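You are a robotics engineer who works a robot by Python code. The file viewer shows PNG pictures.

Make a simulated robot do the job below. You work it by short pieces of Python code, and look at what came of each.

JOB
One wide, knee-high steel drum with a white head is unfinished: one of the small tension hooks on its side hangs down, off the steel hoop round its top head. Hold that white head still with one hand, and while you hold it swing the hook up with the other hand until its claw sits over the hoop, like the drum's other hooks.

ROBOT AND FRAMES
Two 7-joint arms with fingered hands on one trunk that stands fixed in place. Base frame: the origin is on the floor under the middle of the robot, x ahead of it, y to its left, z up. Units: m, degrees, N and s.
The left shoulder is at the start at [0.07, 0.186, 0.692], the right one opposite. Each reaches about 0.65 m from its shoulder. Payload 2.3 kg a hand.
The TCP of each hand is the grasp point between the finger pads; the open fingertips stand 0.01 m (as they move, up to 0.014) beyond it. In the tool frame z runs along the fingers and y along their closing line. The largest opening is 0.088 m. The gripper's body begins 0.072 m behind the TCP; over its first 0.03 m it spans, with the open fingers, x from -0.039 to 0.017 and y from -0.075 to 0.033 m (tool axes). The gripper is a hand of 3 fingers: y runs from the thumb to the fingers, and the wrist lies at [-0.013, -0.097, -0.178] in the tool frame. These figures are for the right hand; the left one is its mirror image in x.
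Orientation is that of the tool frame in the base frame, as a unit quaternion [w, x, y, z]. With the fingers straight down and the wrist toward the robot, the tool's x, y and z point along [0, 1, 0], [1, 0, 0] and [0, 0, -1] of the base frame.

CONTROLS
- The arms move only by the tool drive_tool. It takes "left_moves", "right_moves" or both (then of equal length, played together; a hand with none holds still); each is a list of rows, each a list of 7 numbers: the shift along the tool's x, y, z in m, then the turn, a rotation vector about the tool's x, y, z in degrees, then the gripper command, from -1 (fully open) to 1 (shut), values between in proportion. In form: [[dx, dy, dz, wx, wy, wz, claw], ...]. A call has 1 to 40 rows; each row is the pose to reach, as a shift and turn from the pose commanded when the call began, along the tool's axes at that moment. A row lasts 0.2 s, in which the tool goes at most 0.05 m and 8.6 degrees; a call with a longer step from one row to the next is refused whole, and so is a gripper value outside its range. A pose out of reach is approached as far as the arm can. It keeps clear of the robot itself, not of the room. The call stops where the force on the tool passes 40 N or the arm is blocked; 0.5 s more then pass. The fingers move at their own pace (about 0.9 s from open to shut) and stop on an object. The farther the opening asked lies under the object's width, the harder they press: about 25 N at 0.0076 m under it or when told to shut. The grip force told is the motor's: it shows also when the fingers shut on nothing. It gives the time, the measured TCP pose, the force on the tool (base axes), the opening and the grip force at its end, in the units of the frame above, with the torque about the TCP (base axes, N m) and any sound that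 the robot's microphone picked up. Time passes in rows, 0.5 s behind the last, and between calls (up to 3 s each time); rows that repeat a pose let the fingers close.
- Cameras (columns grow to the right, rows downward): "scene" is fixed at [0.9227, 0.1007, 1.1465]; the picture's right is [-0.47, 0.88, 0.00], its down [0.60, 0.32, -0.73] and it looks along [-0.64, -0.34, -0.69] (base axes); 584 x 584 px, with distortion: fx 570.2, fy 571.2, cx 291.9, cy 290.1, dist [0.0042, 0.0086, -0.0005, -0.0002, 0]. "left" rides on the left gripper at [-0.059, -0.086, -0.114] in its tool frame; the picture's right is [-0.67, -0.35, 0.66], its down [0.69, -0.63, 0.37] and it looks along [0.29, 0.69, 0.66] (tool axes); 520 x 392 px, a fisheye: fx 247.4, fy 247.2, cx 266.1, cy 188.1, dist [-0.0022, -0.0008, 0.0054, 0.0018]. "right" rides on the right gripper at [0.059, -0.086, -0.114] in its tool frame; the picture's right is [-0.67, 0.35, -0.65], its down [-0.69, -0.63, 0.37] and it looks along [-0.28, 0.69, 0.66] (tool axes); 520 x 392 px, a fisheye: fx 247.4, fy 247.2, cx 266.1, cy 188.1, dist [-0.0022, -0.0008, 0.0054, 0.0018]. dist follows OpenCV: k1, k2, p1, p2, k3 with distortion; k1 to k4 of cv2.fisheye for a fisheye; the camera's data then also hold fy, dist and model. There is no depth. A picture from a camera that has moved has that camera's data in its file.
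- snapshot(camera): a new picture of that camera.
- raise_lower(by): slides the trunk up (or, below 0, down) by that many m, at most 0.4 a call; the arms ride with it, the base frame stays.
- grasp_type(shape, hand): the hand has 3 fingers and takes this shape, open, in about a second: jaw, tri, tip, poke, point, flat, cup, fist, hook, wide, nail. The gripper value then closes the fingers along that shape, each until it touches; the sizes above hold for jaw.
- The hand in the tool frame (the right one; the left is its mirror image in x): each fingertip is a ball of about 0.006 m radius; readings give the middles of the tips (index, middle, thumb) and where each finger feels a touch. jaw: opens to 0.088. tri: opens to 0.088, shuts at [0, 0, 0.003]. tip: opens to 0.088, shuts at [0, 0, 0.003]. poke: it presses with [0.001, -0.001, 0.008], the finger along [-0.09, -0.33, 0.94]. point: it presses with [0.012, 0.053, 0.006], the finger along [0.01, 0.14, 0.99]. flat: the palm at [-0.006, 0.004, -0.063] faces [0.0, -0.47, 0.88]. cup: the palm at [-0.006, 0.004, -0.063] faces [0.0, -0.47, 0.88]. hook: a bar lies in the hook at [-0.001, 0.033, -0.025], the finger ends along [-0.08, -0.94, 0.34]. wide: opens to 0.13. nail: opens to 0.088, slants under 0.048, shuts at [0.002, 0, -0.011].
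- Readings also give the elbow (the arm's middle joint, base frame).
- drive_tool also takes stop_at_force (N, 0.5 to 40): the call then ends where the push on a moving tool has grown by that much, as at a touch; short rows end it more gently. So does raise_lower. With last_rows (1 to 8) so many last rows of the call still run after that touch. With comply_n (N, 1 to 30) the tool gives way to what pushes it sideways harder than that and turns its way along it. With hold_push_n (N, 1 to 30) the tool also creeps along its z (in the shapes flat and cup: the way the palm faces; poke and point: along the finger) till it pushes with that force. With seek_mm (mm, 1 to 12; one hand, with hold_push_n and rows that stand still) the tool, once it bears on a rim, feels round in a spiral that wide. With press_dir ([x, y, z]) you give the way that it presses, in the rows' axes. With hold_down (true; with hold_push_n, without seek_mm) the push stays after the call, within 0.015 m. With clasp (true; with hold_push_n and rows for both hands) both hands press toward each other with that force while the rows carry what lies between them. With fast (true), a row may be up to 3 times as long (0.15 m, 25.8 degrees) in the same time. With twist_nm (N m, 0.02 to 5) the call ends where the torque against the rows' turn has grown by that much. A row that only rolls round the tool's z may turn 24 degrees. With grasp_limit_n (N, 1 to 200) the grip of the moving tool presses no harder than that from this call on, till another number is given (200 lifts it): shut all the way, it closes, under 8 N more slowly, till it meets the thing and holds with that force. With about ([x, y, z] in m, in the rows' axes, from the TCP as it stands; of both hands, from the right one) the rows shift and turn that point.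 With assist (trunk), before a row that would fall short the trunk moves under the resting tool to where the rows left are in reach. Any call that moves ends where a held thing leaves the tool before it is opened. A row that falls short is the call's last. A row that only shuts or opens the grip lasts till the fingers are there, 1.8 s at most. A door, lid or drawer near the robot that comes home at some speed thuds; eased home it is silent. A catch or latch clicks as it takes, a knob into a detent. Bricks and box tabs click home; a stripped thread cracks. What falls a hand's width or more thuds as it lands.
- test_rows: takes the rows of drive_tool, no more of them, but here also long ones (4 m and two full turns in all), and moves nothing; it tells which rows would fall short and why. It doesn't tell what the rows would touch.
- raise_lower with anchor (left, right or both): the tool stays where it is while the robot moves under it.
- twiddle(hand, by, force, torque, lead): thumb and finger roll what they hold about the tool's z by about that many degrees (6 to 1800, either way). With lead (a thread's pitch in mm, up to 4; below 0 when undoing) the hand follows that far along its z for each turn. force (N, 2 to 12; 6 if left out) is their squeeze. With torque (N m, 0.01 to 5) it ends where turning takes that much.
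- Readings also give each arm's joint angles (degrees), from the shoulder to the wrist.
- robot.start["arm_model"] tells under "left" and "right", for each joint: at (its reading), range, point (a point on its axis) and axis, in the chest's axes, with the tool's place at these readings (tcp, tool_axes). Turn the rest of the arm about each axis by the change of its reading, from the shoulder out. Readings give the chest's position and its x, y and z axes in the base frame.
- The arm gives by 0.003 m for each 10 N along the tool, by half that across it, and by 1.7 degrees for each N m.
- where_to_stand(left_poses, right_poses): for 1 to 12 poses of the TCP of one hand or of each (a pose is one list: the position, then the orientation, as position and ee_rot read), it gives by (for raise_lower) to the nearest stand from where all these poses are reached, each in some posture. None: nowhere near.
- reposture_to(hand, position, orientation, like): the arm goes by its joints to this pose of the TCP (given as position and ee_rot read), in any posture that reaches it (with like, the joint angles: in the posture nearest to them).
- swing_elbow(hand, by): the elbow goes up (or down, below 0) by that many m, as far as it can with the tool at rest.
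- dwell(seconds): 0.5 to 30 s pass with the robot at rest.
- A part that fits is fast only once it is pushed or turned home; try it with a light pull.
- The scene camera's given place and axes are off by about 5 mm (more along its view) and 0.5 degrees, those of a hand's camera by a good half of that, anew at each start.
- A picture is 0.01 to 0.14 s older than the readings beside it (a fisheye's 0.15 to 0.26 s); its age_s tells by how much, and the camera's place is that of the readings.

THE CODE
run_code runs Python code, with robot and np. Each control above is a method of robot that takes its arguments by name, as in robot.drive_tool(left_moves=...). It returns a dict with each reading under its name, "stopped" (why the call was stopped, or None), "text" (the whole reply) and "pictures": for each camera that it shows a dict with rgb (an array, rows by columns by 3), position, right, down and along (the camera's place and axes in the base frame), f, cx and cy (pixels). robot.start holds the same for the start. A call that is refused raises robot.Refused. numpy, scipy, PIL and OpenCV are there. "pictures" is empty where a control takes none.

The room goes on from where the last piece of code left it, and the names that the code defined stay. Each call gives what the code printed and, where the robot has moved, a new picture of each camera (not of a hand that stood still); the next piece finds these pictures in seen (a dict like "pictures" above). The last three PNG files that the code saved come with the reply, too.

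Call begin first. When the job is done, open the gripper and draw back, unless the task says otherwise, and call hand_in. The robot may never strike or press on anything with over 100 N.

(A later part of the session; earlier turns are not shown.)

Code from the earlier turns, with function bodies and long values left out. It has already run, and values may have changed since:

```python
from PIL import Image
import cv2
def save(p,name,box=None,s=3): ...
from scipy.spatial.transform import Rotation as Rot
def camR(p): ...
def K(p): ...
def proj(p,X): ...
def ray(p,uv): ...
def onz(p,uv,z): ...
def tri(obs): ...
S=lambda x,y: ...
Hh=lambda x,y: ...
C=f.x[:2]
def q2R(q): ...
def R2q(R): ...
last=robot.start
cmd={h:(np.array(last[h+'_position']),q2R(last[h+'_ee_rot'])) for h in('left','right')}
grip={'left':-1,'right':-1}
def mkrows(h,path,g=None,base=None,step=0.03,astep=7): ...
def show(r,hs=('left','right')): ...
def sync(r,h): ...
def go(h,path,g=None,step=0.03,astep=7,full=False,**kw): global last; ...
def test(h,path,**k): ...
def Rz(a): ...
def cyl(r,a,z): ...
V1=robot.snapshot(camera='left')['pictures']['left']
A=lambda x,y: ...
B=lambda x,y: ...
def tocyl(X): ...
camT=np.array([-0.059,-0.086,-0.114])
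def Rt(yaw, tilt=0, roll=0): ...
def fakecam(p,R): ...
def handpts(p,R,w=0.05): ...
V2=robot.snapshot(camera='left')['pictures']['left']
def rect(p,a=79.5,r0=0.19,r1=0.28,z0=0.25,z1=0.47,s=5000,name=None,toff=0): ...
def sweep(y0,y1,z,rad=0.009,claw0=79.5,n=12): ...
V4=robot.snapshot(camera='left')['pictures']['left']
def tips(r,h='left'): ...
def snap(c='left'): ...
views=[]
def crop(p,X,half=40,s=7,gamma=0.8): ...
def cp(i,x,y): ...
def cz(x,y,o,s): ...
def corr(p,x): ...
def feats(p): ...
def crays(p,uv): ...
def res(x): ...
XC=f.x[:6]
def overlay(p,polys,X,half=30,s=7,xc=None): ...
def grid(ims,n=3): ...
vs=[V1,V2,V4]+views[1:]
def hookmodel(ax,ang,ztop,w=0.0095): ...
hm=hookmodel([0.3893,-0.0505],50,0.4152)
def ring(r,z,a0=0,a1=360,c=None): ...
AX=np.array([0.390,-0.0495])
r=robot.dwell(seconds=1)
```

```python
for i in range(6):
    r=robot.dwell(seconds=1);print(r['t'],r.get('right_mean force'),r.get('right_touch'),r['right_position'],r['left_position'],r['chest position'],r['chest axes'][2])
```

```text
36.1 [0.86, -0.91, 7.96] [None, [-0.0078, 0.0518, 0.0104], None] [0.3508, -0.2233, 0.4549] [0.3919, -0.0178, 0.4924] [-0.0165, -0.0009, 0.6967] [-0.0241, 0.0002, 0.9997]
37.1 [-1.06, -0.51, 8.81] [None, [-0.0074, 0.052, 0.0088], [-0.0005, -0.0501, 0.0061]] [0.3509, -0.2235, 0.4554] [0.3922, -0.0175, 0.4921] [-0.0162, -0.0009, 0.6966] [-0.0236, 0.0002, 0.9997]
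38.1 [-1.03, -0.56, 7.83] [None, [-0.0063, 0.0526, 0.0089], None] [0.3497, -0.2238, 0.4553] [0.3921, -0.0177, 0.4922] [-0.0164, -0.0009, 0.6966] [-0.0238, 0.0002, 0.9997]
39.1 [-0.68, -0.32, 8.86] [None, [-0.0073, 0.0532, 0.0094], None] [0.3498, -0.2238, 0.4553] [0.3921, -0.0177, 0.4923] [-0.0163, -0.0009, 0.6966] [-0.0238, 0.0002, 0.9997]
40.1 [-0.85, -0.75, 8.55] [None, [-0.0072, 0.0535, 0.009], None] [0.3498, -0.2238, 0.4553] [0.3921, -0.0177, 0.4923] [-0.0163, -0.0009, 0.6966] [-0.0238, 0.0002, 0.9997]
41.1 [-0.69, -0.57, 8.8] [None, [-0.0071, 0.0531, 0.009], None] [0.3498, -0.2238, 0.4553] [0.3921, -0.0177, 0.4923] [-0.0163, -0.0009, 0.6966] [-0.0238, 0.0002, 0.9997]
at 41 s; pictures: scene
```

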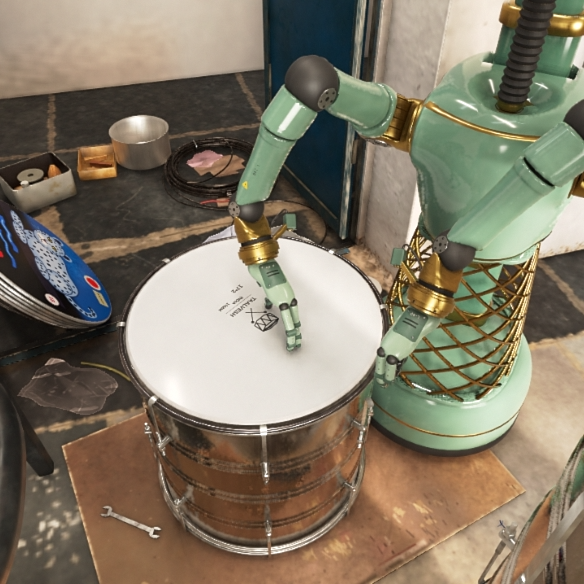

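```python
def sw(y0,y1,z,rad=0.008,roll0=0,roll1=0,tilt0=0,tilt1=0,n=None,ystart=-60):
    n=n or int(np.ceil(abs(y1-y0)/7.0));out=[]
    for i in range(n+1):
        y=y0+(y1-y0)*i/n; k=np.clip((y-ystart)/(y1-ystart),0,1)
        out.append(([AX[0]+rad*np.cos(np.radians(y+90)),AX[1]+rad*np.sin(np.radians(y+90)),z],Rt(y,tilt0+(tilt1-tilt0)*k,roll0+(roll1-roll0)*k)))
    return out
for kw in [dict(),dict(roll0=10,roll1=10),dict(roll0=20,roll1=20),dict(roll1=30),dict(tilt0=-10,tilt1=-10),dict(roll0=-10,roll1=-10)]:
    path=sw(-10,-190,0.45,**kw);rows=mkrows('left',path,step=0.05,astep=8.5)
    print(kw,len(rows),len(path));print(robot.test_rows(left_moves=rows)['text'].split('\n')[0][:200])
```

```text
{} 27 27
left hand would fall short: row 20, 21, 22, 23, 24, 25, 26, 27 (row 20: joint 2 at its end (1 is at the shoulder); short by 0.002 m and 7.0 degrees; no clear posture reaches the last pose from here; i
{'roll0': 10, 'roll1': 10} 28 27
left hand would fall short: row 23, 24, 25, 26, 27, 28 (row 23: joint 2 at its end (1 is at the shoulder); short by 0.001 m and 3.0 degrees; no clear posture reaches the last pose from here; it does w
{'roll0': 20, 'roll1': 20} 29 27
left hand would fall short: row 26, 27, 28, 29 (row 26: the arm is stretched; short by 0.001 m and 4.0 degrees; no clear posture reaches the last pose from here; it does with the tool turned by [-5.0,
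{'roll1': 30} 27 27
left hand would fall short: row 25, 26, 27 (row 25: the arm is stretched; short by 0.001 m and 5.0 degrees; no clear posture reaches the last pose from here; it does with the tool turned by [-4.0, -26
{'tilt0': -10, 'tilt1': -10} 28 27
left hand would fall short: row 11, 12, 13, 14, 15, 16, 17, 18, 19, 20, 21, 22, 23, 24, 25, 26, 27, 28 (row 11: joint 7 at its end (1 is at the shoulder); short by 0.001 m and 6.0 degrees; no clear po
{'roll0': -10, 'roll1': -10} 28 27
left hand would fall short: row 18, 19, 20, 21, 22, 23, 24, 25, 26, 27, 28 (row 18: the arm is stretched; short by 0.002 m and 7.0 degrees; no clear posture reaches the last pose from here; with assis
at 41 s; pictures: scene
```

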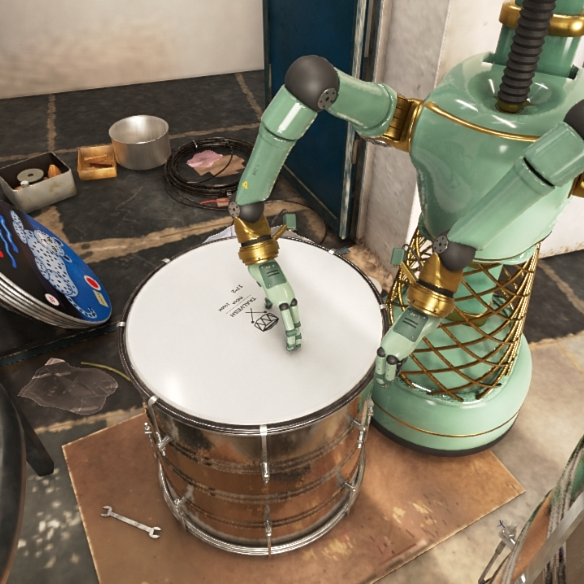

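```python
def pose(r,h='left'): return np.array(r[h+'_position']),q2R(r[h+'_ee_rot'])
def err(r,p,R,h='left'):
    pm,Rm=pose(r,h);return ((pm-np.array(p))*1000).round(1),np.degrees(Rot.from_matrix(Rm@R.T).as_rotvec()).round(1)
def mv(path,g=None,step=0.01,astep=4,hold=1,quiet=False,**kw):
    """left hand; rows are laid out from my record of the commanded pose"""
    global last
    rows=mkrows('left',path,g,step=step,astep=astep);rows+=[rows[-1]]*hold
    r=robot.drive_tool(left_moves=rows,**kw);last=r;grip['left']=rows[-1][6]
    if r['stopped']: sync(r,'left')
    else: cmd['left']=(np.array(path[-1][0],float),path[-1][1])
    if not quiet: print(r['t'],r['stopped'],r['left_position'],'err',*err(r,path[-1][0],path[-1][1]),'F',r.get('left_mean force',r['left_force']),'w',r['left_width'],'gf',r['left_gripper_force'],'touch',r.get('left_touch'),'J',np.round(r['left_joint angles']),'RF',r.get('right_mean force',r['right_force'])[2],r.get('right_still pressing with'))
    return r
sync(r,'left')
path=sw(-10,-145,0.475,roll0=8,roll1=8,n=27)
r=mv(path[:1]); r=mv(path[:1])
for i in range(1,28,3): r=mv(path[i:i+3],astep=2.6)
```

```text
43.6 None [0.3925, -0.0413, 0.4728] err [ 1.1  0.3 -2.2] [ 0.3  0.  -0. ] F [0.4, 0.0, 1.1] w 0.0233 gf 0.1 touch None J [113. -10.  53.  94.  71.  58. -79.] RF 9.2 8
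44.0 None [0.3924, -0.0414, 0.4728] err [ 1.   0.2 -2.2] [ 0.3  0.  -0. ] F [0.28, 0.44, 0.19] w 0.0233 gf 0.0 touch None J [113. -10.  53.  94.  71.  58. -79.] RF 8.58 8
45.7 None [0.395, -0.0437, 0.4728] err [ 1.6 -1.5 -2.2] [ 0.1 -0.1  0. ] F [-0.5, 1.0, 0.0] w 0.0233 gf 0.1 touch None J [114.  -5.  51.  99.  65.  48. -88.] RF 8.3 8
47.2 None [0.3966, -0.0439, 0.472] err [ 1.5 -0.5 -3. ] [-0.1 -0.3  0.2] F [1.1, -1.3, -0.3] w 0.0233 gf 0.1 touch None J [ 113.    0.   49.  100.   60.   36. -100.] RF 9.5 8
49.7 None [0.399, -0.0462, 0.4719] err [ 2.4 -1.3 -3.1] [-0.  -0.3  0.4] F [0.3, -0.4, 0.5] w 0.0233 gf 0.0 touch None J [ 116.    1.   44.   97.   64.   21. -116.] RF 9.3 8
51.4 None [0.3996, -0.0485, 0.4729] err [ 2.1 -1.7 -2.1] [-0.1 -0.6  0.2] F [0.0, 0.4, -0.4] w 0.0233 gf 0.1 touch None J [ 123.  -10.   27.   93.   75.   -7. -126.] RF 8.1 8
53.1 None [0.399, -0.0489, 0.4715] err [ 1.  -0.1 -3.5] [-0.1 -0.2  0. ] F [-0.3, -0.9, -0.5] w 0.0233 gf 0.1 touch None J [ 122.  -15.   18.   85.   61.  -27. -119.] RF 8.5 8
54.7 None [0.399, -0.0525, 0.472] err [ 1.1 -1.6 -3. ] [-0.  -0.2  0.3] F [0.1, -0.4, -0.8] w 0.0233 gf 0.0 touch None J [ 118.  -14.   17.   74.   45.  -39. -117.] RF 9.0 8
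56.7 None [0.396, -0.0543, 0.472] err [-1.3 -1.4 -3. ] [ 0.1 -0.2  0.2] F [-0.4, 0.1, 0.0] w 0.0233 gf 0.1 touch None J [ 111.  -15.   18.   60.   34.  -53. -119.] RF 8.9 8
58.4 None [0.3956, -0.0564, 0.4713] err [-0.5 -1.8 -3.7] [-0.1 -0.4  0.3] F [0.4, 0.1, -0.3] w 0.0233 gf 0.0 touch None J [ 102.  -16.   20.   42.   23.  -69. -121.] RF 9.7 8
62.2 None [0.3854, -0.0528, 0.4691] err [-9.2  3.3 -5.9] [ 0.4 -0.1  0.8] F [0.5, 2.1, 0.1] w 0.0232 gf 0.0 touch None J [  92.  -20.   21.   22.   15.  -86. -126.] RF 10.7 8
at 62 s; pictures: scene, left
```

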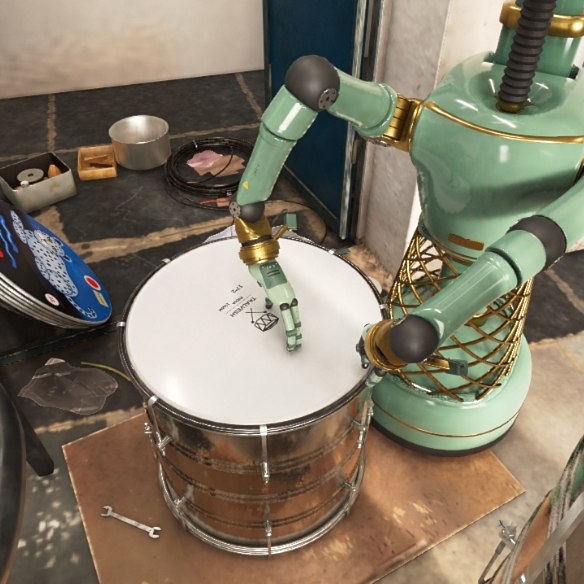

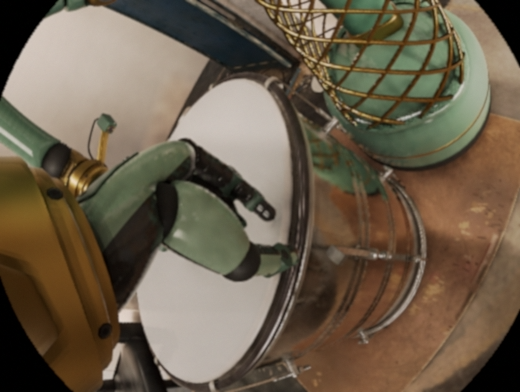

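```python
def rel(p,R,g=None,step=0.01,astep=4,hold=1,quiet=False,**kw):
    """move by the difference between the wanted and the measured pose"""
    pm,Rm=pose(last); cmd['left']=(pm,Rm)
    return mv([(p,R)],g,step,astep,hold,quiet,**kw)
def servo(p,R,g=None,tol=0.0007,n=3,**kw):
    for i in range(n):
        r=rel(p,R,g,**kw)
        if r['stopped'] or np.linalg.norm(pose(r)[0]-p)<tol: break
    return r
sync(last,'left')
r=mv([([0.385,-0.05,0.48],Rt(-120,0,8)),([0.39,-0.045,0.48],Rt(-60,0,4)),([0.39,-0.05,0.475],Rt(-10))],astep=6)
for rr in (0.228,0.220):
    r=servo(cyl(rr,80.5,0.460),Rt(-10))
    r=rel(cyl(rr,80.5,0.442),Rt(-10),step=0.0005,hold=0,stop_at_force=2.5)
    print('>>',tocyl(r['left_position']),r['left_fingertips'])
    r=rel(cyl(rr,80.5,0.461),Rt(-10))
```

```text
68.2 None [0.3999, -0.0554, 0.478] err [ 9.9 -5.4  3. ] [-0.2  0.  -0.6] F [0.0, -0.2, 0.2] w 0.0232 gf 0.0 touch None J [120. -12.  44.  95.  75.  40. -72.] RF 8.5 8
69.3 None [0.3882, -0.0554, 0.4606] err [-0.3  0.6  0.6] [-0.2 -0.1 -0.4] F [-0.2, -0.1, -1.0] w 0.0232 gf 0.0 touch None J [118. -13.  44.  97.  68.  43. -65.] RF 9.5 8
70.1 None [0.3882, -0.0556, 0.4599] err [-0.3  0.4 -0.1] [-0.1  0.2  0.2] F [-0.5, 0.5, -0.4] w 0.0232 gf 0.0 touch None J [117. -13.  44.  96.  70.  43. -66.] RF 9.3 8
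74.0 stopped in row 17 (left hand): the force on the tool changed by as much as was asked; the commanded pose now lies on the row's line, as far along as the tool got [0.389, -0.0559, 0.4532] err [ 0.5  0.1 11.2] [-0.1  0.2  0.2] F [0.7, 0.7, 0.6] w 0.023 gf 0.0 touch [None, None, [-0.0028, -0.0205, 0.0095]] J [114. -12.  46.  95.  67.  46. -67.] RF 6.7 8
>> [ 0.2282 80.3742  0.4532] [[0.0002, 0.0168, 0.0027], [0.0072, -0.0029, -0.0396], [0.0001, -0.018, 0.0015]]
74.9 None [0.3899, -0.0557, 0.4609] err [ 1.4  0.3 -0.1] [ 0.1 -0.5  0. ] F [0.6, 0.0, 0.0] w 0.023 gf 0.1 touch None J [115. -12.  47.  97.  68.  46. -67.] RF 8.0 8
75.5 None [0.3865, -0.0643, 0.4589] err [-0.7 -0.4 -1.1] [0.2 0.3 0. ] F [-0.1, 0.3, 0.0] w 0.023 gf 0.0 touch None J [115. -13.  47.  95.  70.  47. -68.] RF 9.0 8
75.9 None [0.3878, -0.064, 0.4584] err [ 0.6 -0.1 -1.6] [-0.2 -0.1  0. ] F [0.2, 0.0, -0.4] w 0.023 gf 0.2 touch None J [115. -13.  47.  95.  68.  46. -67.] RF 8.4 8
76.5 None [0.3875, -0.064, 0.462] err [ 0.3 -0.1  2. ] [-0.2 -0.3  0. ] F [0.8, -0.3, 0.9] w 0.023 gf 0.0 touch None J [115. -13.  48.  95.  69.  46. -68.] RF 7.8 8
Traceback (most recent call last):
  File "code23", line 15, in <module>
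    r=rel(cyl(rr,80.5,0.442),Rt(-10),step=0.0005,hold=0,stop_at_force=2.5)
  File "code23", line 5, in rel
    return mv([(p,R)],g,step,astep,hold,quiet,**kw)
  File "code22", line 9, in mv
    r=robot.drive_tool(left_moves=rows,**kw);last=r;grip['left']=rows[-1][6]
Refused: the rows must be a list of 1 to 40 entries
at 77 s; pictures: scene, left
```

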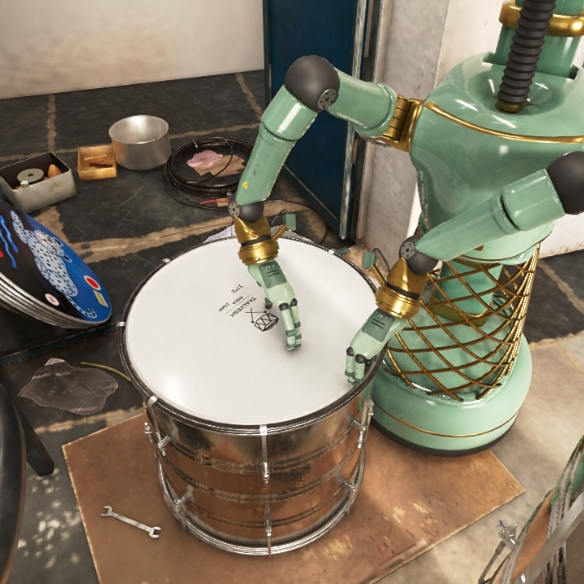

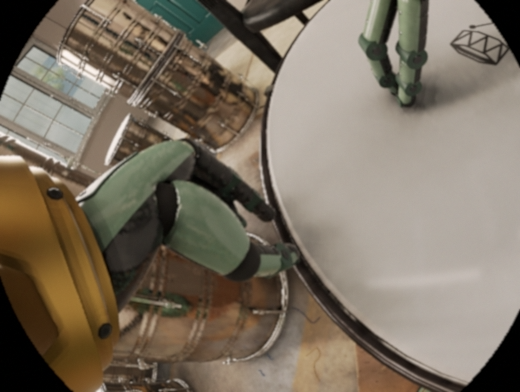

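```python
for rr,z0 in ((0.220,0.459),(0.205,0.459),(0.234,0.457)):
    r=rel(cyl(rr,80.5,z0),Rt(-10),quiet=True)
    r=rel(cyl(rr,80.5,r['left_position'][2]-0.015),Rt(-10),step=0.0005,hold=0,stop_at_force=2.5)
    print('>>',tocyl(r['left_position']),[None if t is None else tocyl(pose(r)[0]+pose(r)[1]@t) for t in r.get('left_touch',[])])
    r=rel(cyl(rr,80.5,0.461),Rt(-10),quiet=True)
```

```text
79.4 stopped in row 9 (left hand): the force on the tool changed by as much as was asked; the commanded pose now lies on the row's line, as far along as the tool got [0.3868, -0.0655, 0.4571] err [-0.4 -1.6 13.4] [0.  0.3 0.2] F [0.0, -0.5, 1.7] w 0.0235 gf 0.1 touch [[-0.003, 0.0184, 0.01], None, None] J [114. -13.  47.  94.  69.  46. -68.] RF 7.3 8
>> [ 0.2184 80.5222  0.4571] [array([ 0.216 , 75.6564,  0.447 ]), None, None]
83.5 stopped in row 9 (left hand): the force on the tool changed by as much as was asked; the commanded pose now lies on the row's line, as far along as the tool got [0.386, -0.0782, 0.4575] err [ 1.3  0.5 13.6] [0.1 0.1 0.3] F [-0.3, -0.6, 2.6] w 0.0215 gf 0.0 touch [[-0.0032, 0.0182, 0.0097], None, None] J [111. -14.  50.  91.  69.  50. -70.] RF 7.8 8
>> [ 0.2057 80.1595  0.4575] [array([ 0.2034, 75.0274,  0.4478]), None, None]
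91.3 stopped in row 27 (left hand): the force on the tool changed by as much as was asked; the commanded pose now lies on the row's line, as far along as the tool got [0.3892, -0.0506, 0.4454] err [-0.3 -0.5  2.8] [-0.2  0.1  0.3] F [0.8, 3.4, 3.0] w 0.0191 gf 0.1 touch [[-0.0042, 0.0161, 0.0061], None, [-0.0035, -0.017, 0.0053]] J [111.  -9.  47.  97.  62.  48. -66.] RF 8.4 8
>> [ 0.2335 80.5433  0.4454] [array([ 0.2297, 76.5313,  0.4393]), None, array([ 0.2307, 84.7755,  0.4401])]
at 92 s; pictures: scene, left
```

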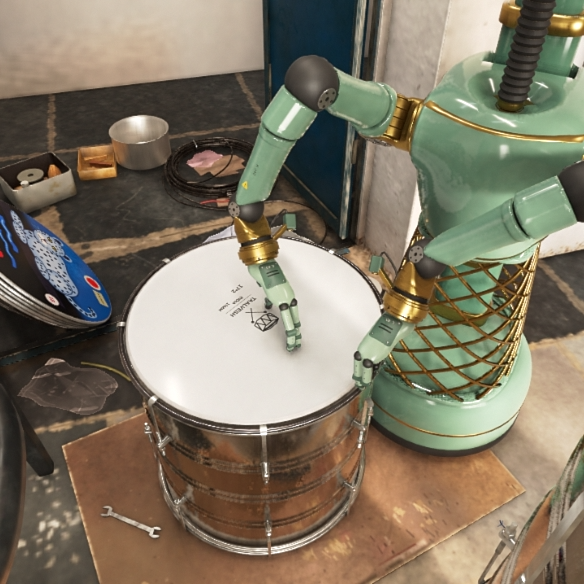

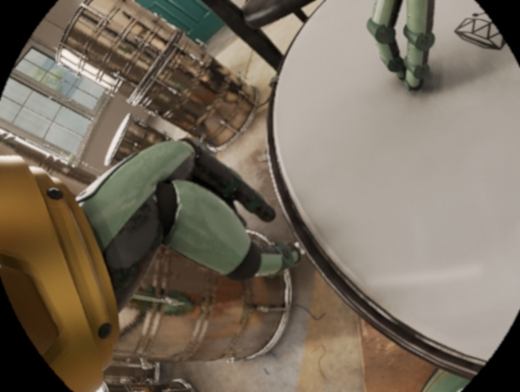

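```python
r=servo(cyl(0.262,80.5,0.440),Rt(-10),n=2)
V5=snap()
c2=corr(V2,XC)
print(tocyl(c2['position']))
Image.fromarray(np.hstack([rect(c2,a=65,r0=.2,r1=.26,z0=.39,z1=.46,s=9000),rect(c2,a=80.4,r0=.21,r1=.27,z0=.39,z1=.46,s=9000)])).save('a.png')
hm=hookmodel(AX,52,0.415)
Image.fromarray(overlay(V5,[hm,ring(.2312,.437,60,100)],[0.395,-0.04,0.42],half=50,s=9)).save('b.png')
Image.fromarray(rect(c2,a=80.4,r0=.2,r1=.26,z0=.25,z1=.35,s=9000)).save('c.png')
```

```text
93.5 None [0.3931, -0.023, 0.4385] err [-1.  -0.5 -1.5] [ 0.1 -0.1 -0.1] F [0.1, 0.3, -0.2] w 0.0203 gf 0.0 touch None J [111.  -5.  44. 101.  57.  46. -63.] RF 8.7 8
93.9 None [0.3948, -0.0217, 0.4413] err [0.7 0.8 1.3] [ 0.1 -0.1 -0.1] F [0.6, -0.1, -0.1] w 0.0203 gf 0.0 touch None J [111.  -5.  44. 101.  57.  46. -63.] RF 8.4 8
[  0.2881 101.4322   0.4201]
at 94 s; pictures: scene, left, a.png, b.png, c.png
```

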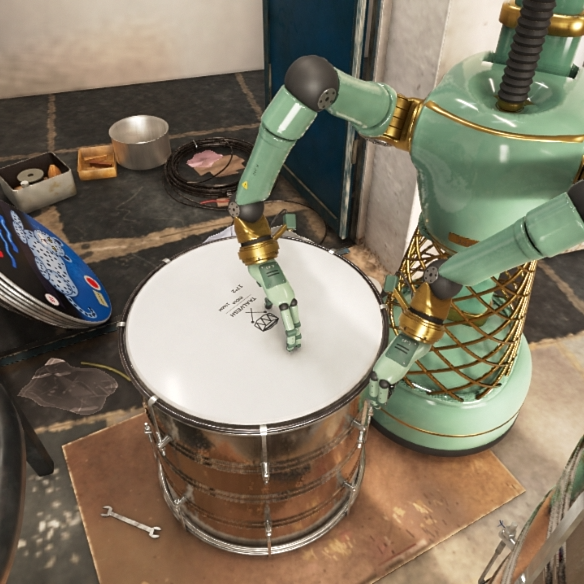

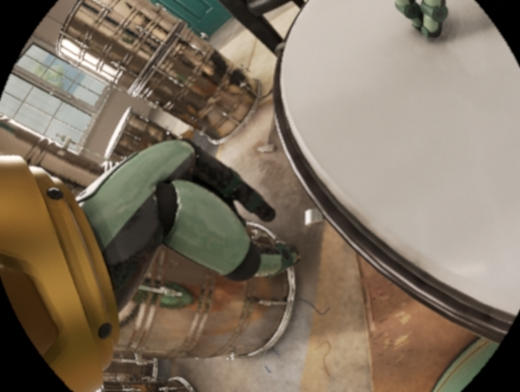

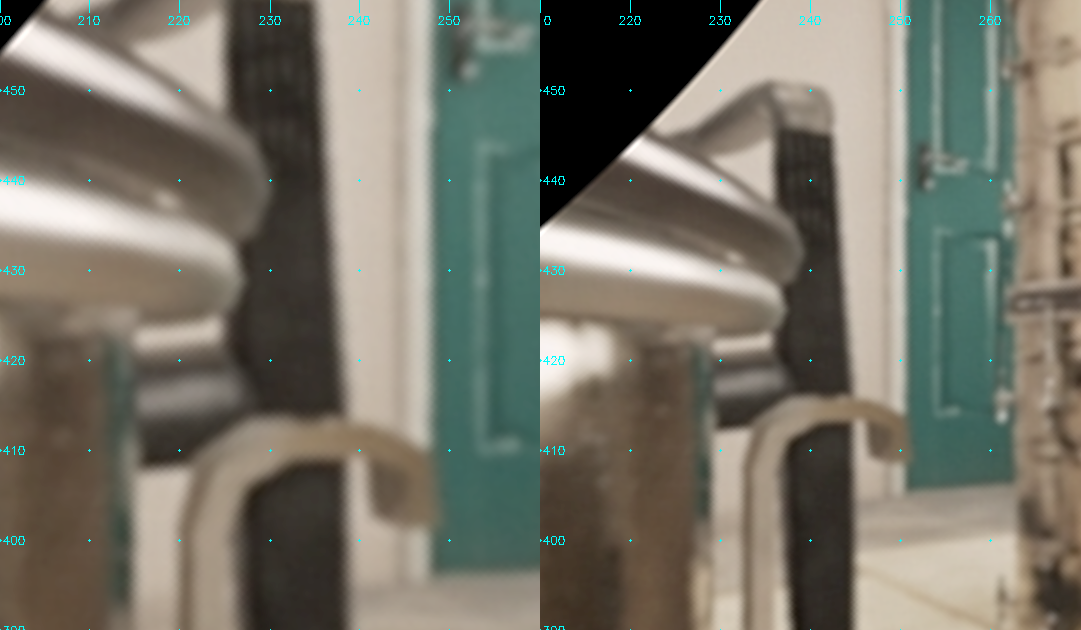

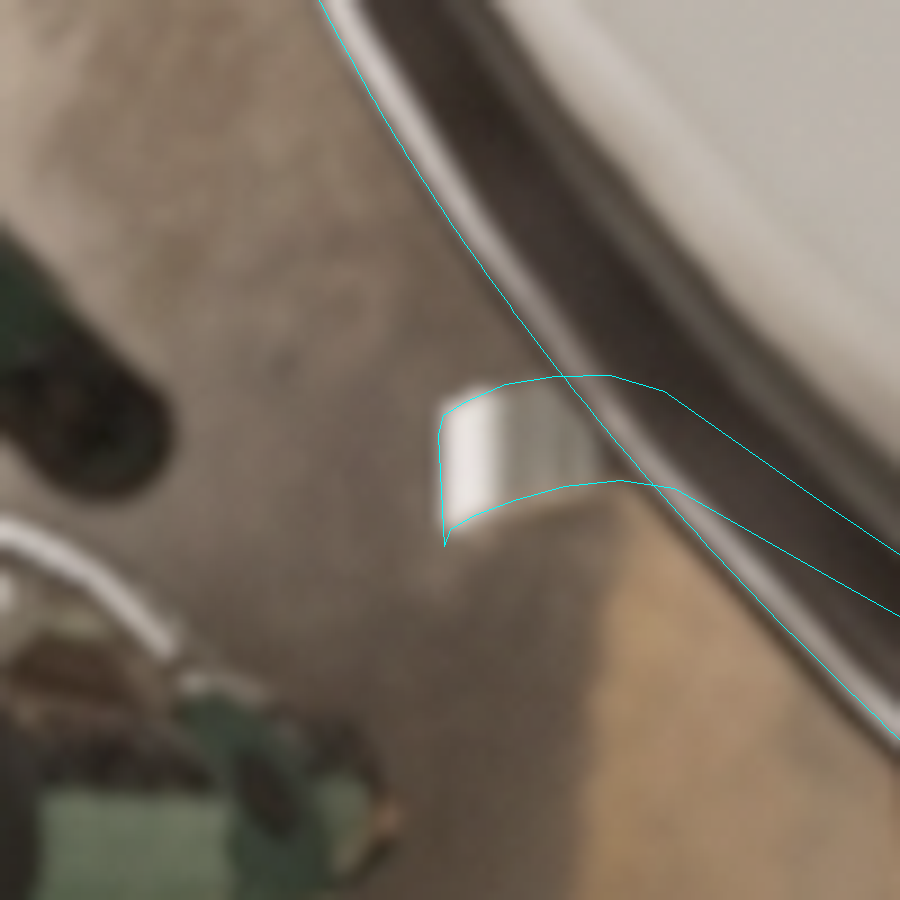

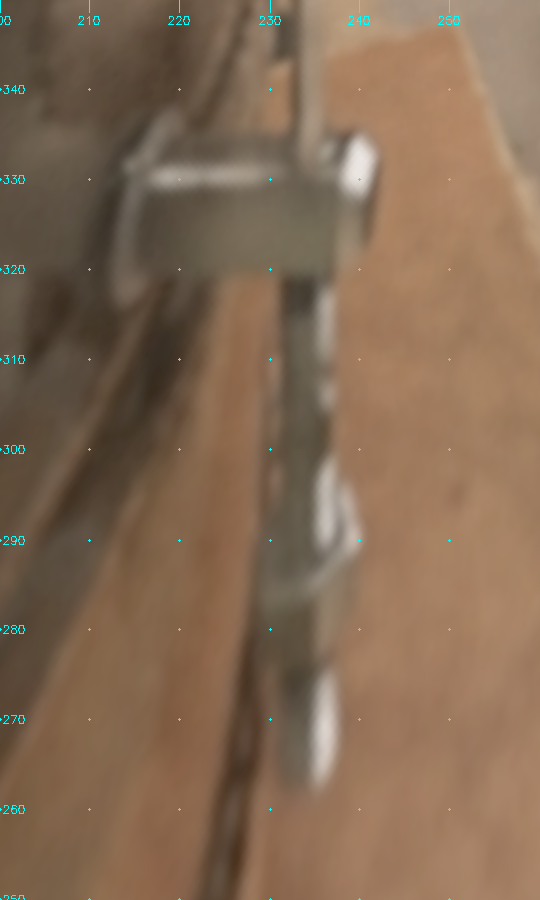

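```python
def handballs(w=0.003):
    h=w/2+0.006
    seg=[((0,h,0.003),(-0.002,h+0.012,-0.013),0.007),((-0.002,h+0.012,-0.013),(-0.005,0.031+w/4,-0.04),0.008),((-0.005,0.031+w/4,-0.04),(-0.008,0.023,-0.08),0.010),
         ((0.012,0.028,-0.035),(0.014,0.023,-0.08),0.010),((0.007,-0.003,-0.038),(0.012,0.028,-0.035),0.008),
         ((0,-h,0.002),(0,-h-0.014,-0.012),0.008),((0,-h-0.014,-0.012),(0,-0.035,-0.04),0.011),((0,-0.035,-0.04),(0,-0.055,-0.09),0.02),
         ((0.011,0.008,-0.095),(0.013,-0.06,-0.135),0.028),((0.013,-0.065,-0.135),(0.013,-0.097,-0.178),0.045),(tuple(camT),tuple(camT),0.022)]
    return [(np.linspace(a,b,6),rad) for a,b,rad in seg]
def clear(p,R,w=0.003):
    out=[]
    for pts,rad in handballs(w):
        X=np.array(p)+pts@R.T;rr=np.hypot(X[:,0]-C[0],X[:,1]-C[1]);z=X[:,2]
        d1=np.hypot(np.maximum(rr-0.216,0),np.maximum(z-0.447,0));d2=np.hypot(np.maximum(rr-0.231,0),np.maximum(np.maximum(0.424-z,z-0.444),0))
        out.append(np.minimum(d1,d2).min()-rad)
    return (np.array(out)*1000).round()
def sp(yaw,z,roll,tilt=0,off=0.0):
    R=Rt(yaw,tilt,roll);return np.array([AX[0],AX[1],z])-R@np.array([0,0,0.003-off]),R
for roll in(-45,-60,-80):
    print('roll',roll)
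    for yaw,z,w in[(35,.355,.02),(20,.355,.02),(20,.39,.003),(-60,.39,.003),(-70,.39,.003),(-80,.39,.003),(-70,.39,.015)]:
        print(yaw,z,clear(*sp(yaw,z,roll),w))
    for y1 in(-60,-75):
        ps=[sp(20,.355,roll),sp(20,.39,roll),sp(-20,.39,roll),sp(y1,.39,roll)]
        print(y1,robot.where_to_stand(left_poses=[list(map(float,p))+R2q(R) for p,R in ps])['text'])
```

```text
roll -45
35 0.355 [23. 38. 47. 54. 34. -1. -4.  0. 34. 15. 11.]
20 0.355 [20. 34. 46. 53. 39.  4.  4. 12. 49. 39. 17.]
20 0.39 [15. 23. 33. 41. 26.  8.  5. -3. 49. 46. 50.]
-60 0.39 [  4.  -8. -10.   8.  10.  17.  25.  30.  27.  84.  98.]
-70 0.39 [  0.  -8. -10.   1.   8.  18.  25.  29.  17.  78.  99.]
-80 0.39 [ -3.  -8. -10.  -6.   0.  18.  25.  28.   6.  70.  99.]
-70 0.39 [ -5.  -8. -10.   1.   8.  23.  29.  29.  17.  78.  99.]
-60 by: -0.2
-75 by: None
roll -60
35 0.355 [23. 40. 59. 56. 38.  0. -2.  6. 52. 34.  7.]
20 0.355 [20. 36. 57. 56. 44.  4.  6. 19. 65. 59. 29.]
20 0.39 [15. 27. 40. 47. 34.  8. 10.  7. 60. 58. 50.]
-60 0.39 [  6.   2.   0.  17.  19.  17.  28.  36.  37.  93. 106.]
-70 0.39 [  2.   0.  -5.   8.  10.  18.  28.  34.  26.  86. 105.]
-80 0.39 [ -2.  -3. -10.   0.   2.  18.  28.  32.  13.  76. 102.]
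-70 0.39 [ -3.  -4.  -6.   8.  10.  23.  32.  34.  26.  86. 105.]
-60 by: -0.2
-75 by: None
roll -80
35 0.355 [23. 41. 64. 57. 40.  0. -1. 10. 72. 60. 30.]
20 0.355 [20. 38. 63. 57. 46.  4.  8. 23. 83. 84. 57.]
20 0.39 [15. 32. 50. 55. 44.  8. 11. 19. 72. 72. 61.]
-60 0.39 [  6.   7.  14.  17.  19.  17.  32.  44.  49. 104. 118.]
-70 0.39 [  4.   3.   7.   9.  11.  18.  32.  42.  38.  96. 114.]
-80 0.39 [ -1.  -2.  -2.   0.   2.  18.  32.  39.  26.  85. 107.]
-70 0.39 [ -1.  -2.   5.   9.  11.  23.  36.  42.  38.  96. 114.]
-60 by: None
-75 by: None
at 94 s; pictures: scene
```

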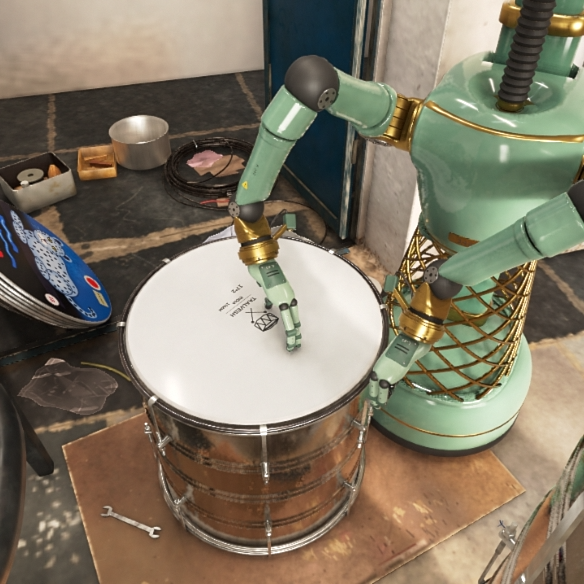

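```python
r=rel(np.array([0.40,-0.02,0.475]),Rt(-10),quiet=True)
r=rel(np.array([0.41,-0.10,0.475]),Rt(-35),g=0.9,hold=4)
W=snap('right');pm,Rm=pose(r);print(r['left_fingertips'])
def rect_tool(p,pm,Rm,x=0.0,s=6000):
    yy=np.arange(-0.09,0.06,1/s);zz=np.arange(-0.12,0.02,1/s);Y,Z=np.meshgrid(yy,zz)
    X=pm+np.stack([np.full_like(Y,x),Y,Z],-1).reshape(-1,3)@Rm.T
    uv=proj(p,X).reshape(*Y.shape,2).astype(np.float32)
    im=cv2.remap(np.array(p['rgb']).astype(np.uint8),uv[...,0],uv[...,1],cv2.INTER_CUBIC)
    for a in range(-9,7):
        cv2.putText(im,str(a*10),(int((a/100+0.09)*s)-10,14),0,0.4,(255,0,0))
        for b in range(-12,3): cv2.circle(im,(int((a/100+0.09)*s),int((b/100+0.12)*s)),2,(255,0,0),-1)
    for b in range(-12,3): cv2.putText(im,str(b*10),(2,int((b/100+0.12)*s)),0,0.4,(255,0,0))
    return im
print(Rm.T@(W['position']-pm))
Image.fromarray(rect_tool(W,pm,Rm,-0.004)).save('a.png')
```

```text
98.7 None [0.4108, -0.0989, 0.4767] err [0.8 1.1 1.7] [-0.  -0.2  0.2] F [0.19, 0.11, 0.05] w 0.0026 gf 0.1 touch None J [ 112.  -11.   48.   82.   80.   29. -107.] RF 7.56 8
[[-0.001, 0.0082, 0.0035], [0.0072, -0.0029, -0.0396], [-0.0005, -0.0097, 0.0024]]
[-0.2239 -0.0389 -0.0908]
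at 99 s; pictures: scene, left, a.png
```

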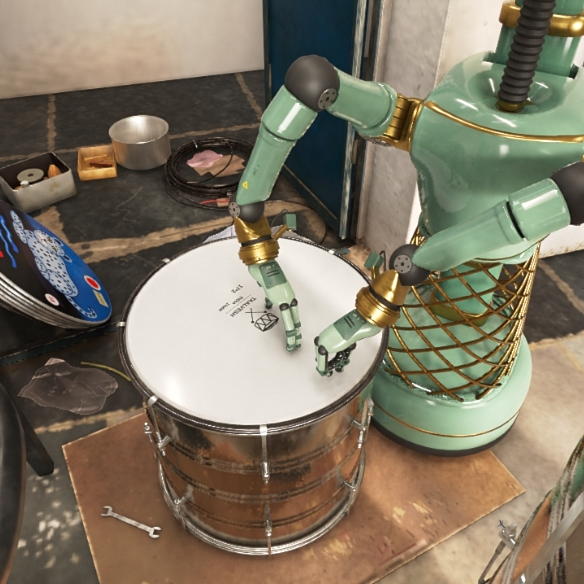

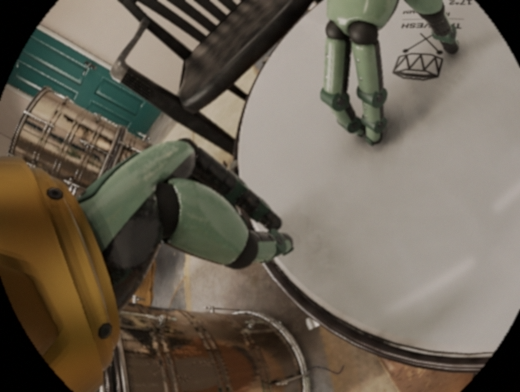

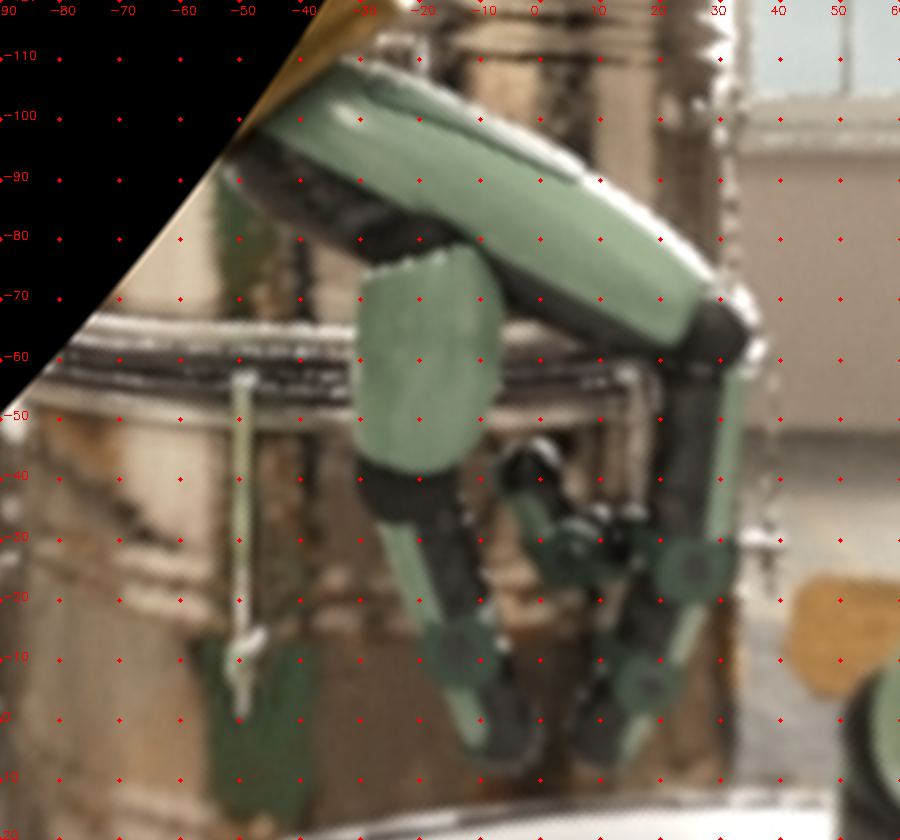

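```python
def handballs(w=0.003):
    d=(w-0.003)/2
    seg=[((0,.0075+d,.003),(-.002,.017+d,-.006),.0065),((-.002,.017+d,-.006),(-.004,.025+d*.7,-.025),.0075),((-.004,.025+d*.7,-.025),(-.008,.028,-.065),.008),
         ((.012,.026,-.028),(.012,.028,-.065),.008),((.007,-.003,-.04),(.012,.026,-.028),.007),
         ((0,-.008-d,.002),(0,-.014-d,-.011),.007),((0,-.014-d,-.011),(0,-.022-d*.6,-.037),.008),((0,-.02-d*.5,-.045),(-.008,-.019,-.07),.013),
         ((.002,.015,-.075),(.008,-.04,-.10),.02),((.013,-.058,-.128),(.013,-.097,-.178),.043),(tuple(camT),tuple(camT),.022)]
    return [(np.linspace(a,b,6),rad) for a,b,rad in seg]
def wrist(p,R): return p+R@np.array([0.013,-0.097,-0.178])
for roll in(-40,-50,-60):
    print('roll',roll)
    for yaw,z,w in[(50,.38,.003),(40,.38,.003),(30,.345,.02),(15,.345,.02),(15,.38,.003),(-50,.38,.003),(-60,.38,.003),(-70,.38,.003),(-60,.375,.015)]:
        p,R=sp(yaw,z,roll);wr=wrist(p,R)
        print(yaw,z,clear(p,R,w),wr,round(np.hypot(wr[0]-0.058,wr[1]-0.186),3))
```

```text
roll -40
50 0.38 [19. 28. 30. 41. 18.  5.  4. -6.  2. -5. 39.] [ 0.2309 -0.0426  0.5103] 0.287
40 0.38 [18. 27. 30. 43. 22.  6.  6.  0. 14.  9. 39.] [ 0.2345 -0.0151  0.5103] 0.268
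30 0.345 [23. 31. 42. 50. 36.  2.  4. 17. 25. 16.  4.] [0.2428 0.0114 0.4753] 0.254
15 0.345 [19. 27. 38. 48. 41.  6. 11. 26. 39. 36.  9.] [0.2636 0.0474 0.4753] 0.248
15 0.38 [15. 23. 27. 42. 29.  9. 14. 13. 37. 41. 43.] [0.2636 0.0474 0.5103] 0.248
-50 0.38 [ 5.  4.  2. 18. 20. 17. 27. 28. 17. 74. 85.] [0.4244 0.106  0.5103] 0.375
-60 0.38 [ 2.  1. -4. 11. 13. 18. 27. 27. 10. 71. 89.] [0.4509 0.0977 0.5103] 0.403
-70 0.38 [-0. -2. -8.  3.  7. 19. 27. 25.  2. 66. 91.] [0.4755 0.0848 0.5103] 0.43
-60 0.375 [-2. -3. -2. 12. 13. 23. 32. 30. 10. 70. 86.] [0.4509 0.0977 0.5053] 0.403
roll -50
50 0.38 [19. 29. 34. 46. 24.  5.  5.  0.  9. -3. 31.] [ 0.215  -0.0293  0.4864] 0.266
40 0.38 [18. 28. 34. 47. 28.  6.  8.  7. 23. 14. 32.] [0.2212 0.0008 0.4864] 0.247
30 0.345 [23. 32. 45. 52. 40.  2.  6. 22. 39. 30.  2.] [0.2325 0.0293 0.4514] 0.235
15 0.345 [19. 28. 42. 50. 45.  6. 12. 32. 52. 51. 18.] [0.2583 0.0674 0.4514] 0.233
15 0.38 [15. 24. 31. 47. 36.  9. 15. 21. 46. 51. 44.] [0.2583 0.0674 0.4864] 0.233
-50 0.38 [ 6.  5.  9. 21. 22. 18. 28. 34. 25. 82. 93.] [0.4403 0.1193 0.4864] 0.388
-60 0.38 [ 3.  2.  3. 14. 15. 18. 28. 32. 17. 78. 96.] [0.4688 0.108  0.4864] 0.418
-70 0.38 [ 1. -0. -2.  7.  8. 19. 28. 29.  8. 72. 96.] [0.495  0.0919 0.4864] 0.447
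-60 0.375 [-1. -2.  3. 14. 15. 23. 33. 35. 17. 78. 93.] [0.4688 0.108  0.4814] 0.418
roll -60
50 0.38 [19. 29. 37. 50. 31.  5.  5.  8. 16.  5. 21.] [ 0.2026 -0.0189  0.4592] 0.251
40 0.38 [18. 29. 38. 51. 34.  6.  9. 14. 31. 24. 25.] [0.2108 0.0132 0.4592] 0.231
30 0.345 [23. 33. 48. 53. 43.  2.  7. 26. 53. 44.  9.] [0.2244 0.0434 0.4242] 0.219
15 0.345 [19. 29. 44. 52. 48.  6. 14. 36. 64. 65. 33.] [0.2541 0.0831 0.4242] 0.221
15 0.38 [15. 25. 36. 51. 42.  9. 17. 28. 53. 62. 49.] [0.2541 0.0831 0.4592] 0.221
-50 0.38 [  7.   6.  14.  22.  23.  18.  29.  40.  32.  91. 101.] [0.4527 0.1297 0.4592] 0.399
-60 0.38 [  4.   3.   8.  15.  16.  18.  29.  37.  24.  86. 102.] [0.4829 0.1161 0.4592] 0.431
-70 0.38 [  1.   0.   2.   8.   9.  19.  29.  34.  14.  79. 101.] [0.5102 0.0975 0.4592] 0.461
-60 0.375 [ -0.  -1.   5.  15.  16.  23.  34.  42.  25.  86. 101.] [0.4829 0.1161 0.4542] 0.431
at 99 s; pictures: none, as the robot has not moved
```

```python
r=rel(np.array([0.39,0.03,0.50]),Rt(-10,0,-25),g=0.55,step=0.02,astep=6)
sync(r,'right')
r=go('right',[([0.35,-0.224,0.50],Rt(55))],step=0.01)
r=robot.raise_lower(by=-0.15,anchor='both');last=r;print(r['text']);sync(r,'left');sync(r,'right')
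```

```text
101.5 None [0.3931, 0.0303, 0.4996] err [ 3.1  0.3 -0.4] [ 0.1  0.2 -0.4] F [-0.2, 0.0, 0.4] w 0.0173 gf 0.1 touch None J [113.  33.  48. 117.  46.  30. -68.] RF 6.2 8
t 103.0 stopped None
right [0.3513, -0.2249, 0.4966] [-0.003, 0.301, 0.954, -0.007] F [-0.4, -0.7, 0.8] T [-0.02, 0.04, 0.0] w 0.0879 gf 0.0 J [138.6, 3.7, -31.1, 117.7, -101.3, 54.7, 32.9] el [0.2367, -0.2119, 0.8495]
t: 105.8
left_position: [0.3945, 0.0299, 0.4991]
left_ee_rot: [0.134, 0.75, 0.625, -0.168]
left_force: [0.9, -0.3, -0.5]
left_wrist_torque: [-0.02, 0.01, 0.0]
left_width: 0.0173
left_gripper_force: 0.1
left_shape: tip
left_fingertips: [[0.0003, 0.0165, 0.0041], [0.0072, -0.0027, -0.0392], [0.0001, -0.0169, 0.0023]]
left_joint angles: [144.5, 35.1, 53.0, 115.2, 105.6, 35.9, -107.4]
left_elbow: [0.1952, 0.3001, 0.696]
right_position: [0.3525, -0.2262, 0.4958]
right_ee_rot: [-0.003, 0.301, 0.954, -0.007]
right_force: [-0.5, 0.5, 0.3]
right_wrist_torque: [0.01, -0.02, -0.03]
right_width: 0.0879
right_gripper_force: 0.1
right_shape: jaw
right_fingertips: [[0.0048, 0.0498, 0.0018], [-0.009, 0.0503, 0.0022], [-0.0006, -0.0499, 0.0009]]
right_joint angles: [158.6, -8.9, -41.9, 107.4, -120.8, 76.7, 63.4]
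right_elbow: [0.169, -0.1644, 0.7527]
trunk travel left (down, up): [-0.102, 0.738]
chest position: [0.0009, 0.0014, 0.5446]
chest axes: [[1.0, 0.0, -0.0016], [0.0, 1.0, 0.0001], [0.0016, -0.0001, 1.0]]
at 106 s; pictures: scene, right, left
```

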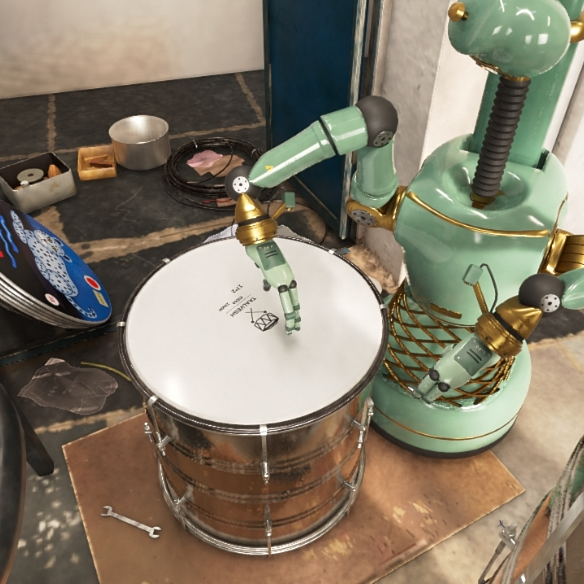

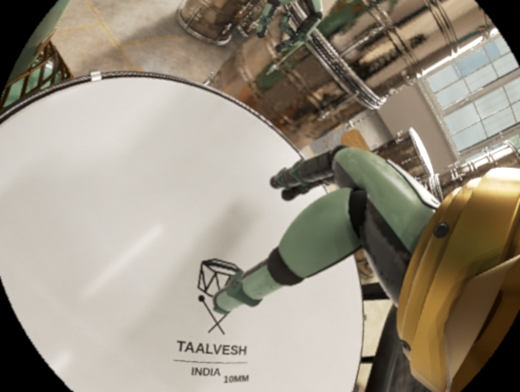

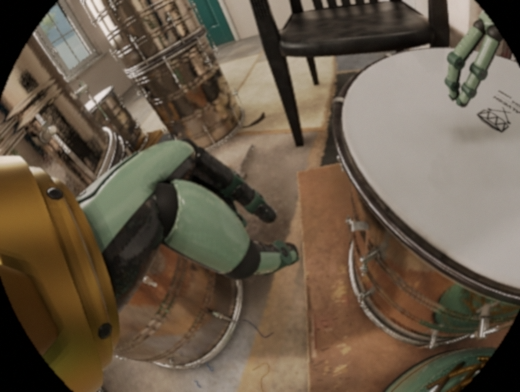

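```python
def spath(roll,y0=10,y1=-70,z0=0.347,z1=0.383,off=0):
    return [sp(y0,z0,roll,off=0)[0]*1+np.array([0,0.05,0.0]),sp(y0,z0,roll)[1]],[sp(y0,z0,roll),sp(y0,z1,roll)]+[sp(y,z1,roll) for y in np.arange(y0-5,y1-1,-5)]
for roll in(-45,-52):
    a,b=spath(roll);rows=mkrows('left',[tuple(a)]+b,step=0.05,astep=8)
    print(roll,len(rows),robot.test_rows(left_moves=rows)['text'][:330])
test('right',[([0.34,-0.19,0.48],Rt(55,-1)),([0.34,-0.19,0.455],Rt(55,-1))])
```

```text
-45 22 every row is in reach
left fingertips at the last pose, as now bent (base frame): [[0.393, -0.065, 0.383], [0.419, -0.035, 0.409], [0.382, -0.034, 0.384]]
-52 23 every row is in reach
left fingertips at the last pose, as now bent (base frame): [[0.393, -0.066, 0.383], [0.422, -0.034, 0.404], [0.382, -0.034, 0.384]]
every row is in reach
right fingertips at the last pose, as now bent (base frame): [[0.362, -0.145, 0.452], [0.374, -0.152, 0.451], [0.31, -0.229, 0.455]]
at 106 s; pictures: scene
```

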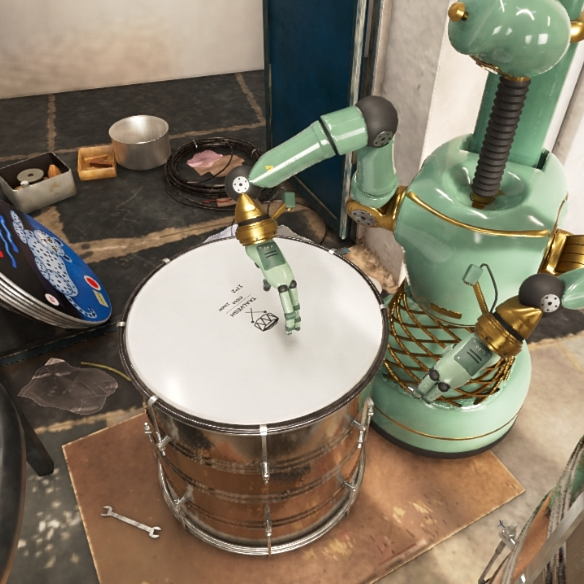

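```python
r=go('right',[([0.34,-0.195,0.48],Rt(55,1.3)),([0.34,-0.195,0.466],Rt(55,1.3))],step=0.01)
r=go('right',[([0.34,-0.195,0.445],Rt(55,1.3))],step=0.0007,stop_at_force=3)
r=robot.drive_tool(right_moves=[[0,0,0,0,0,0,-1]]*10,hold_push_n=8,hold_down=True);sync(r,'right')
for i in range(3):
    r=robot.dwell(seconds=1.5);last=r;print(r['t'],r.get('right_mean force'),r.get('right_touch'),r['right_position'],r['left_position'],r['chest position'],r.get('right_still pressing with'))
```

```text
t 107.5 stopped None
right [0.3392, -0.1938, 0.4653] [0.002, 0.3, 0.954, 0.012] F [0.4, -0.4, -0.2] T [0.02, 0.04, 0.0] w 0.0879 gf 0.2 J [159.9, -12.1, -37.1, 120.1, -113.5, 70.3, 55.7] el [0.1676, -0.1517, 0.754]
t 112.0 stopped stopped in row 20 (right hand): the force on the tool changed by as much as was asked; the commanded pose now lies on the row's line, as far along as the tool got
right [0.3388, -0.1923, 0.4553] [0.002, 0.3, 0.954, 0.012] F [0.4, -0.2, 0.5] T [0.01, 0.02, 0.0] w 0.0873 gf 0.1 J [158.4, -11.6, -36.3, 121.2, -111.8, 68.5, 53.4] el [0.1708, -0.1517, 0.7497]
116.2 [0.26, -0.57, 9.33] [None, [-0.0083, 0.052, 0.01], [0.0029, -0.0532, 0.0067]] [0.3365, -0.1933, 0.4542] [0.392, 0.0299, 0.4988] [-0.013, 0.0009, 0.5485] 8
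117.9 [-1.1, -0.75, 7.89] [None, [-0.0081, 0.0521, 0.0101], [0.0028, -0.0518, 0.0071]] [0.3366, -0.1934, 0.4544] [0.392, 0.03, 0.4988] [-0.0128, 0.0009, 0.5485] 8
119.6 [-0.77, -0.68, 7.63] [None, [-0.0082, 0.0531, 0.0084], [0.0044, -0.0523, 0.0067]] [0.3369, -0.1934, 0.4542] [0.3924, 0.0301, 0.4988] [-0.012, 0.0005, 0.5478] 8
at 120 s; pictures: scene, right, left
```

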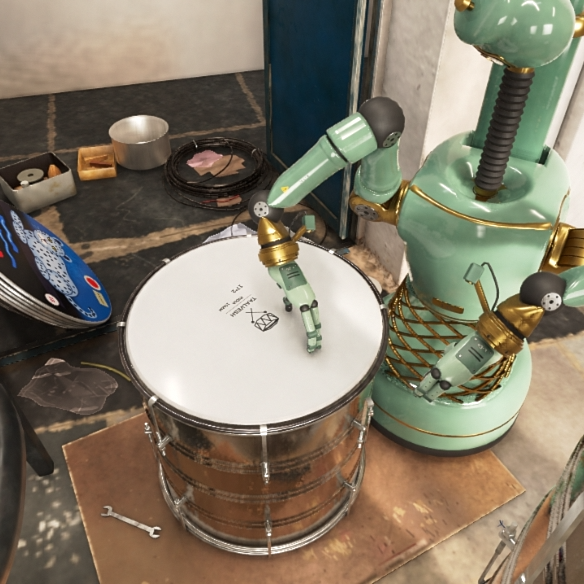

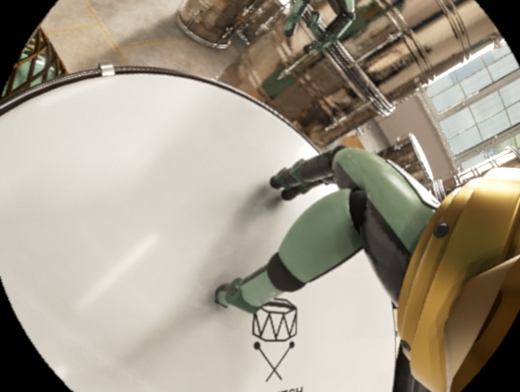

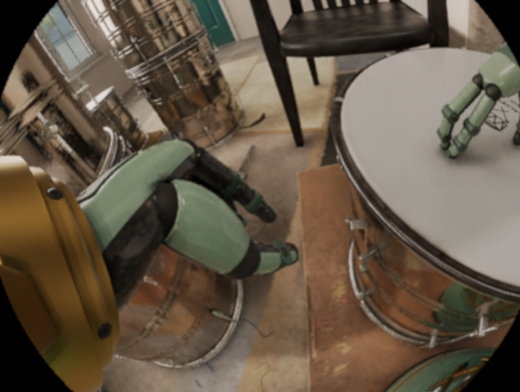

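```python
ROLL=-48
def back(yaw,d): return np.array([np.cos(np.radians(yaw+90)),np.sin(np.radians(yaw+90)),0])*d
p,R=sp(20,0.348,ROLL)
print(clear(p,R,0.02),clear(p+back(20,0.025),R,0.02))
sync(last,'left')
r=mv([(np.array([0.385,0.03,0.42]),Rt(10,0,ROLL)),(p+back(20,0.05)+[0,0,0.005],R)],step=0.012,astep=5)
r=servo(p+back(20,0.022),R,n=2,step=0.006)
V6=snap()
def axline(z0=0.26,z1=0.42): return np.array([[AX[0],AX[1],z] for z in np.linspace(z0,z1,20)])
def cross(X,s=0.002): return [np.array([X-d,X+d]) for d in np.eye(3)*s]
tp=tips(r)
Image.fromarray(overlay(V6,[axline(),hookmodel(AX,52,0.4155)]+cross(tp[0])+cross(tp[2]),[0.39,-0.045,0.365],half=85,s=6)).save('a.png')
```

```text
[20. 29. 42. 51. 43.  5. 10. 28. 45. 41. 12.] [42. 50. 64. 72. 66. 27. 33. 51. 68. 66. 32.]
125.6 None [0.3721, -0.0018, 0.3567] err [-0.  -1.4  1.7] [ 0.1 -0.1 -0.2] F [-0.5, 0.3, -0.3] w 0.0174 gf 0.0 touch None J [ 95.  31.  57. 135.  10.  70. -11.] RF 7.5 8
127.4 None [0.3816, -0.0253, 0.3498] err [-0.1  1.4 -0.2] [-0.2  0.3  0.3] F [-0.6, 0.1, -0.3] w 0.0174 gf 0.1 touch None J [ 93.  24.  59. 128.  12.  71. -10.] RF 6.7 8
128.1 None [0.3809, -0.0285, 0.349] err [-0.8 -1.8 -1. ] [ 0.1 -0.3 -0.3] F [-0.8, -0.4, -0.3] w 0.0174 gf 0.0 touch None J [ 93.  23.  59. 128.  12.  71. -10.] RF 6.2 8
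at 129 s; pictures: scene, left, a.png
```

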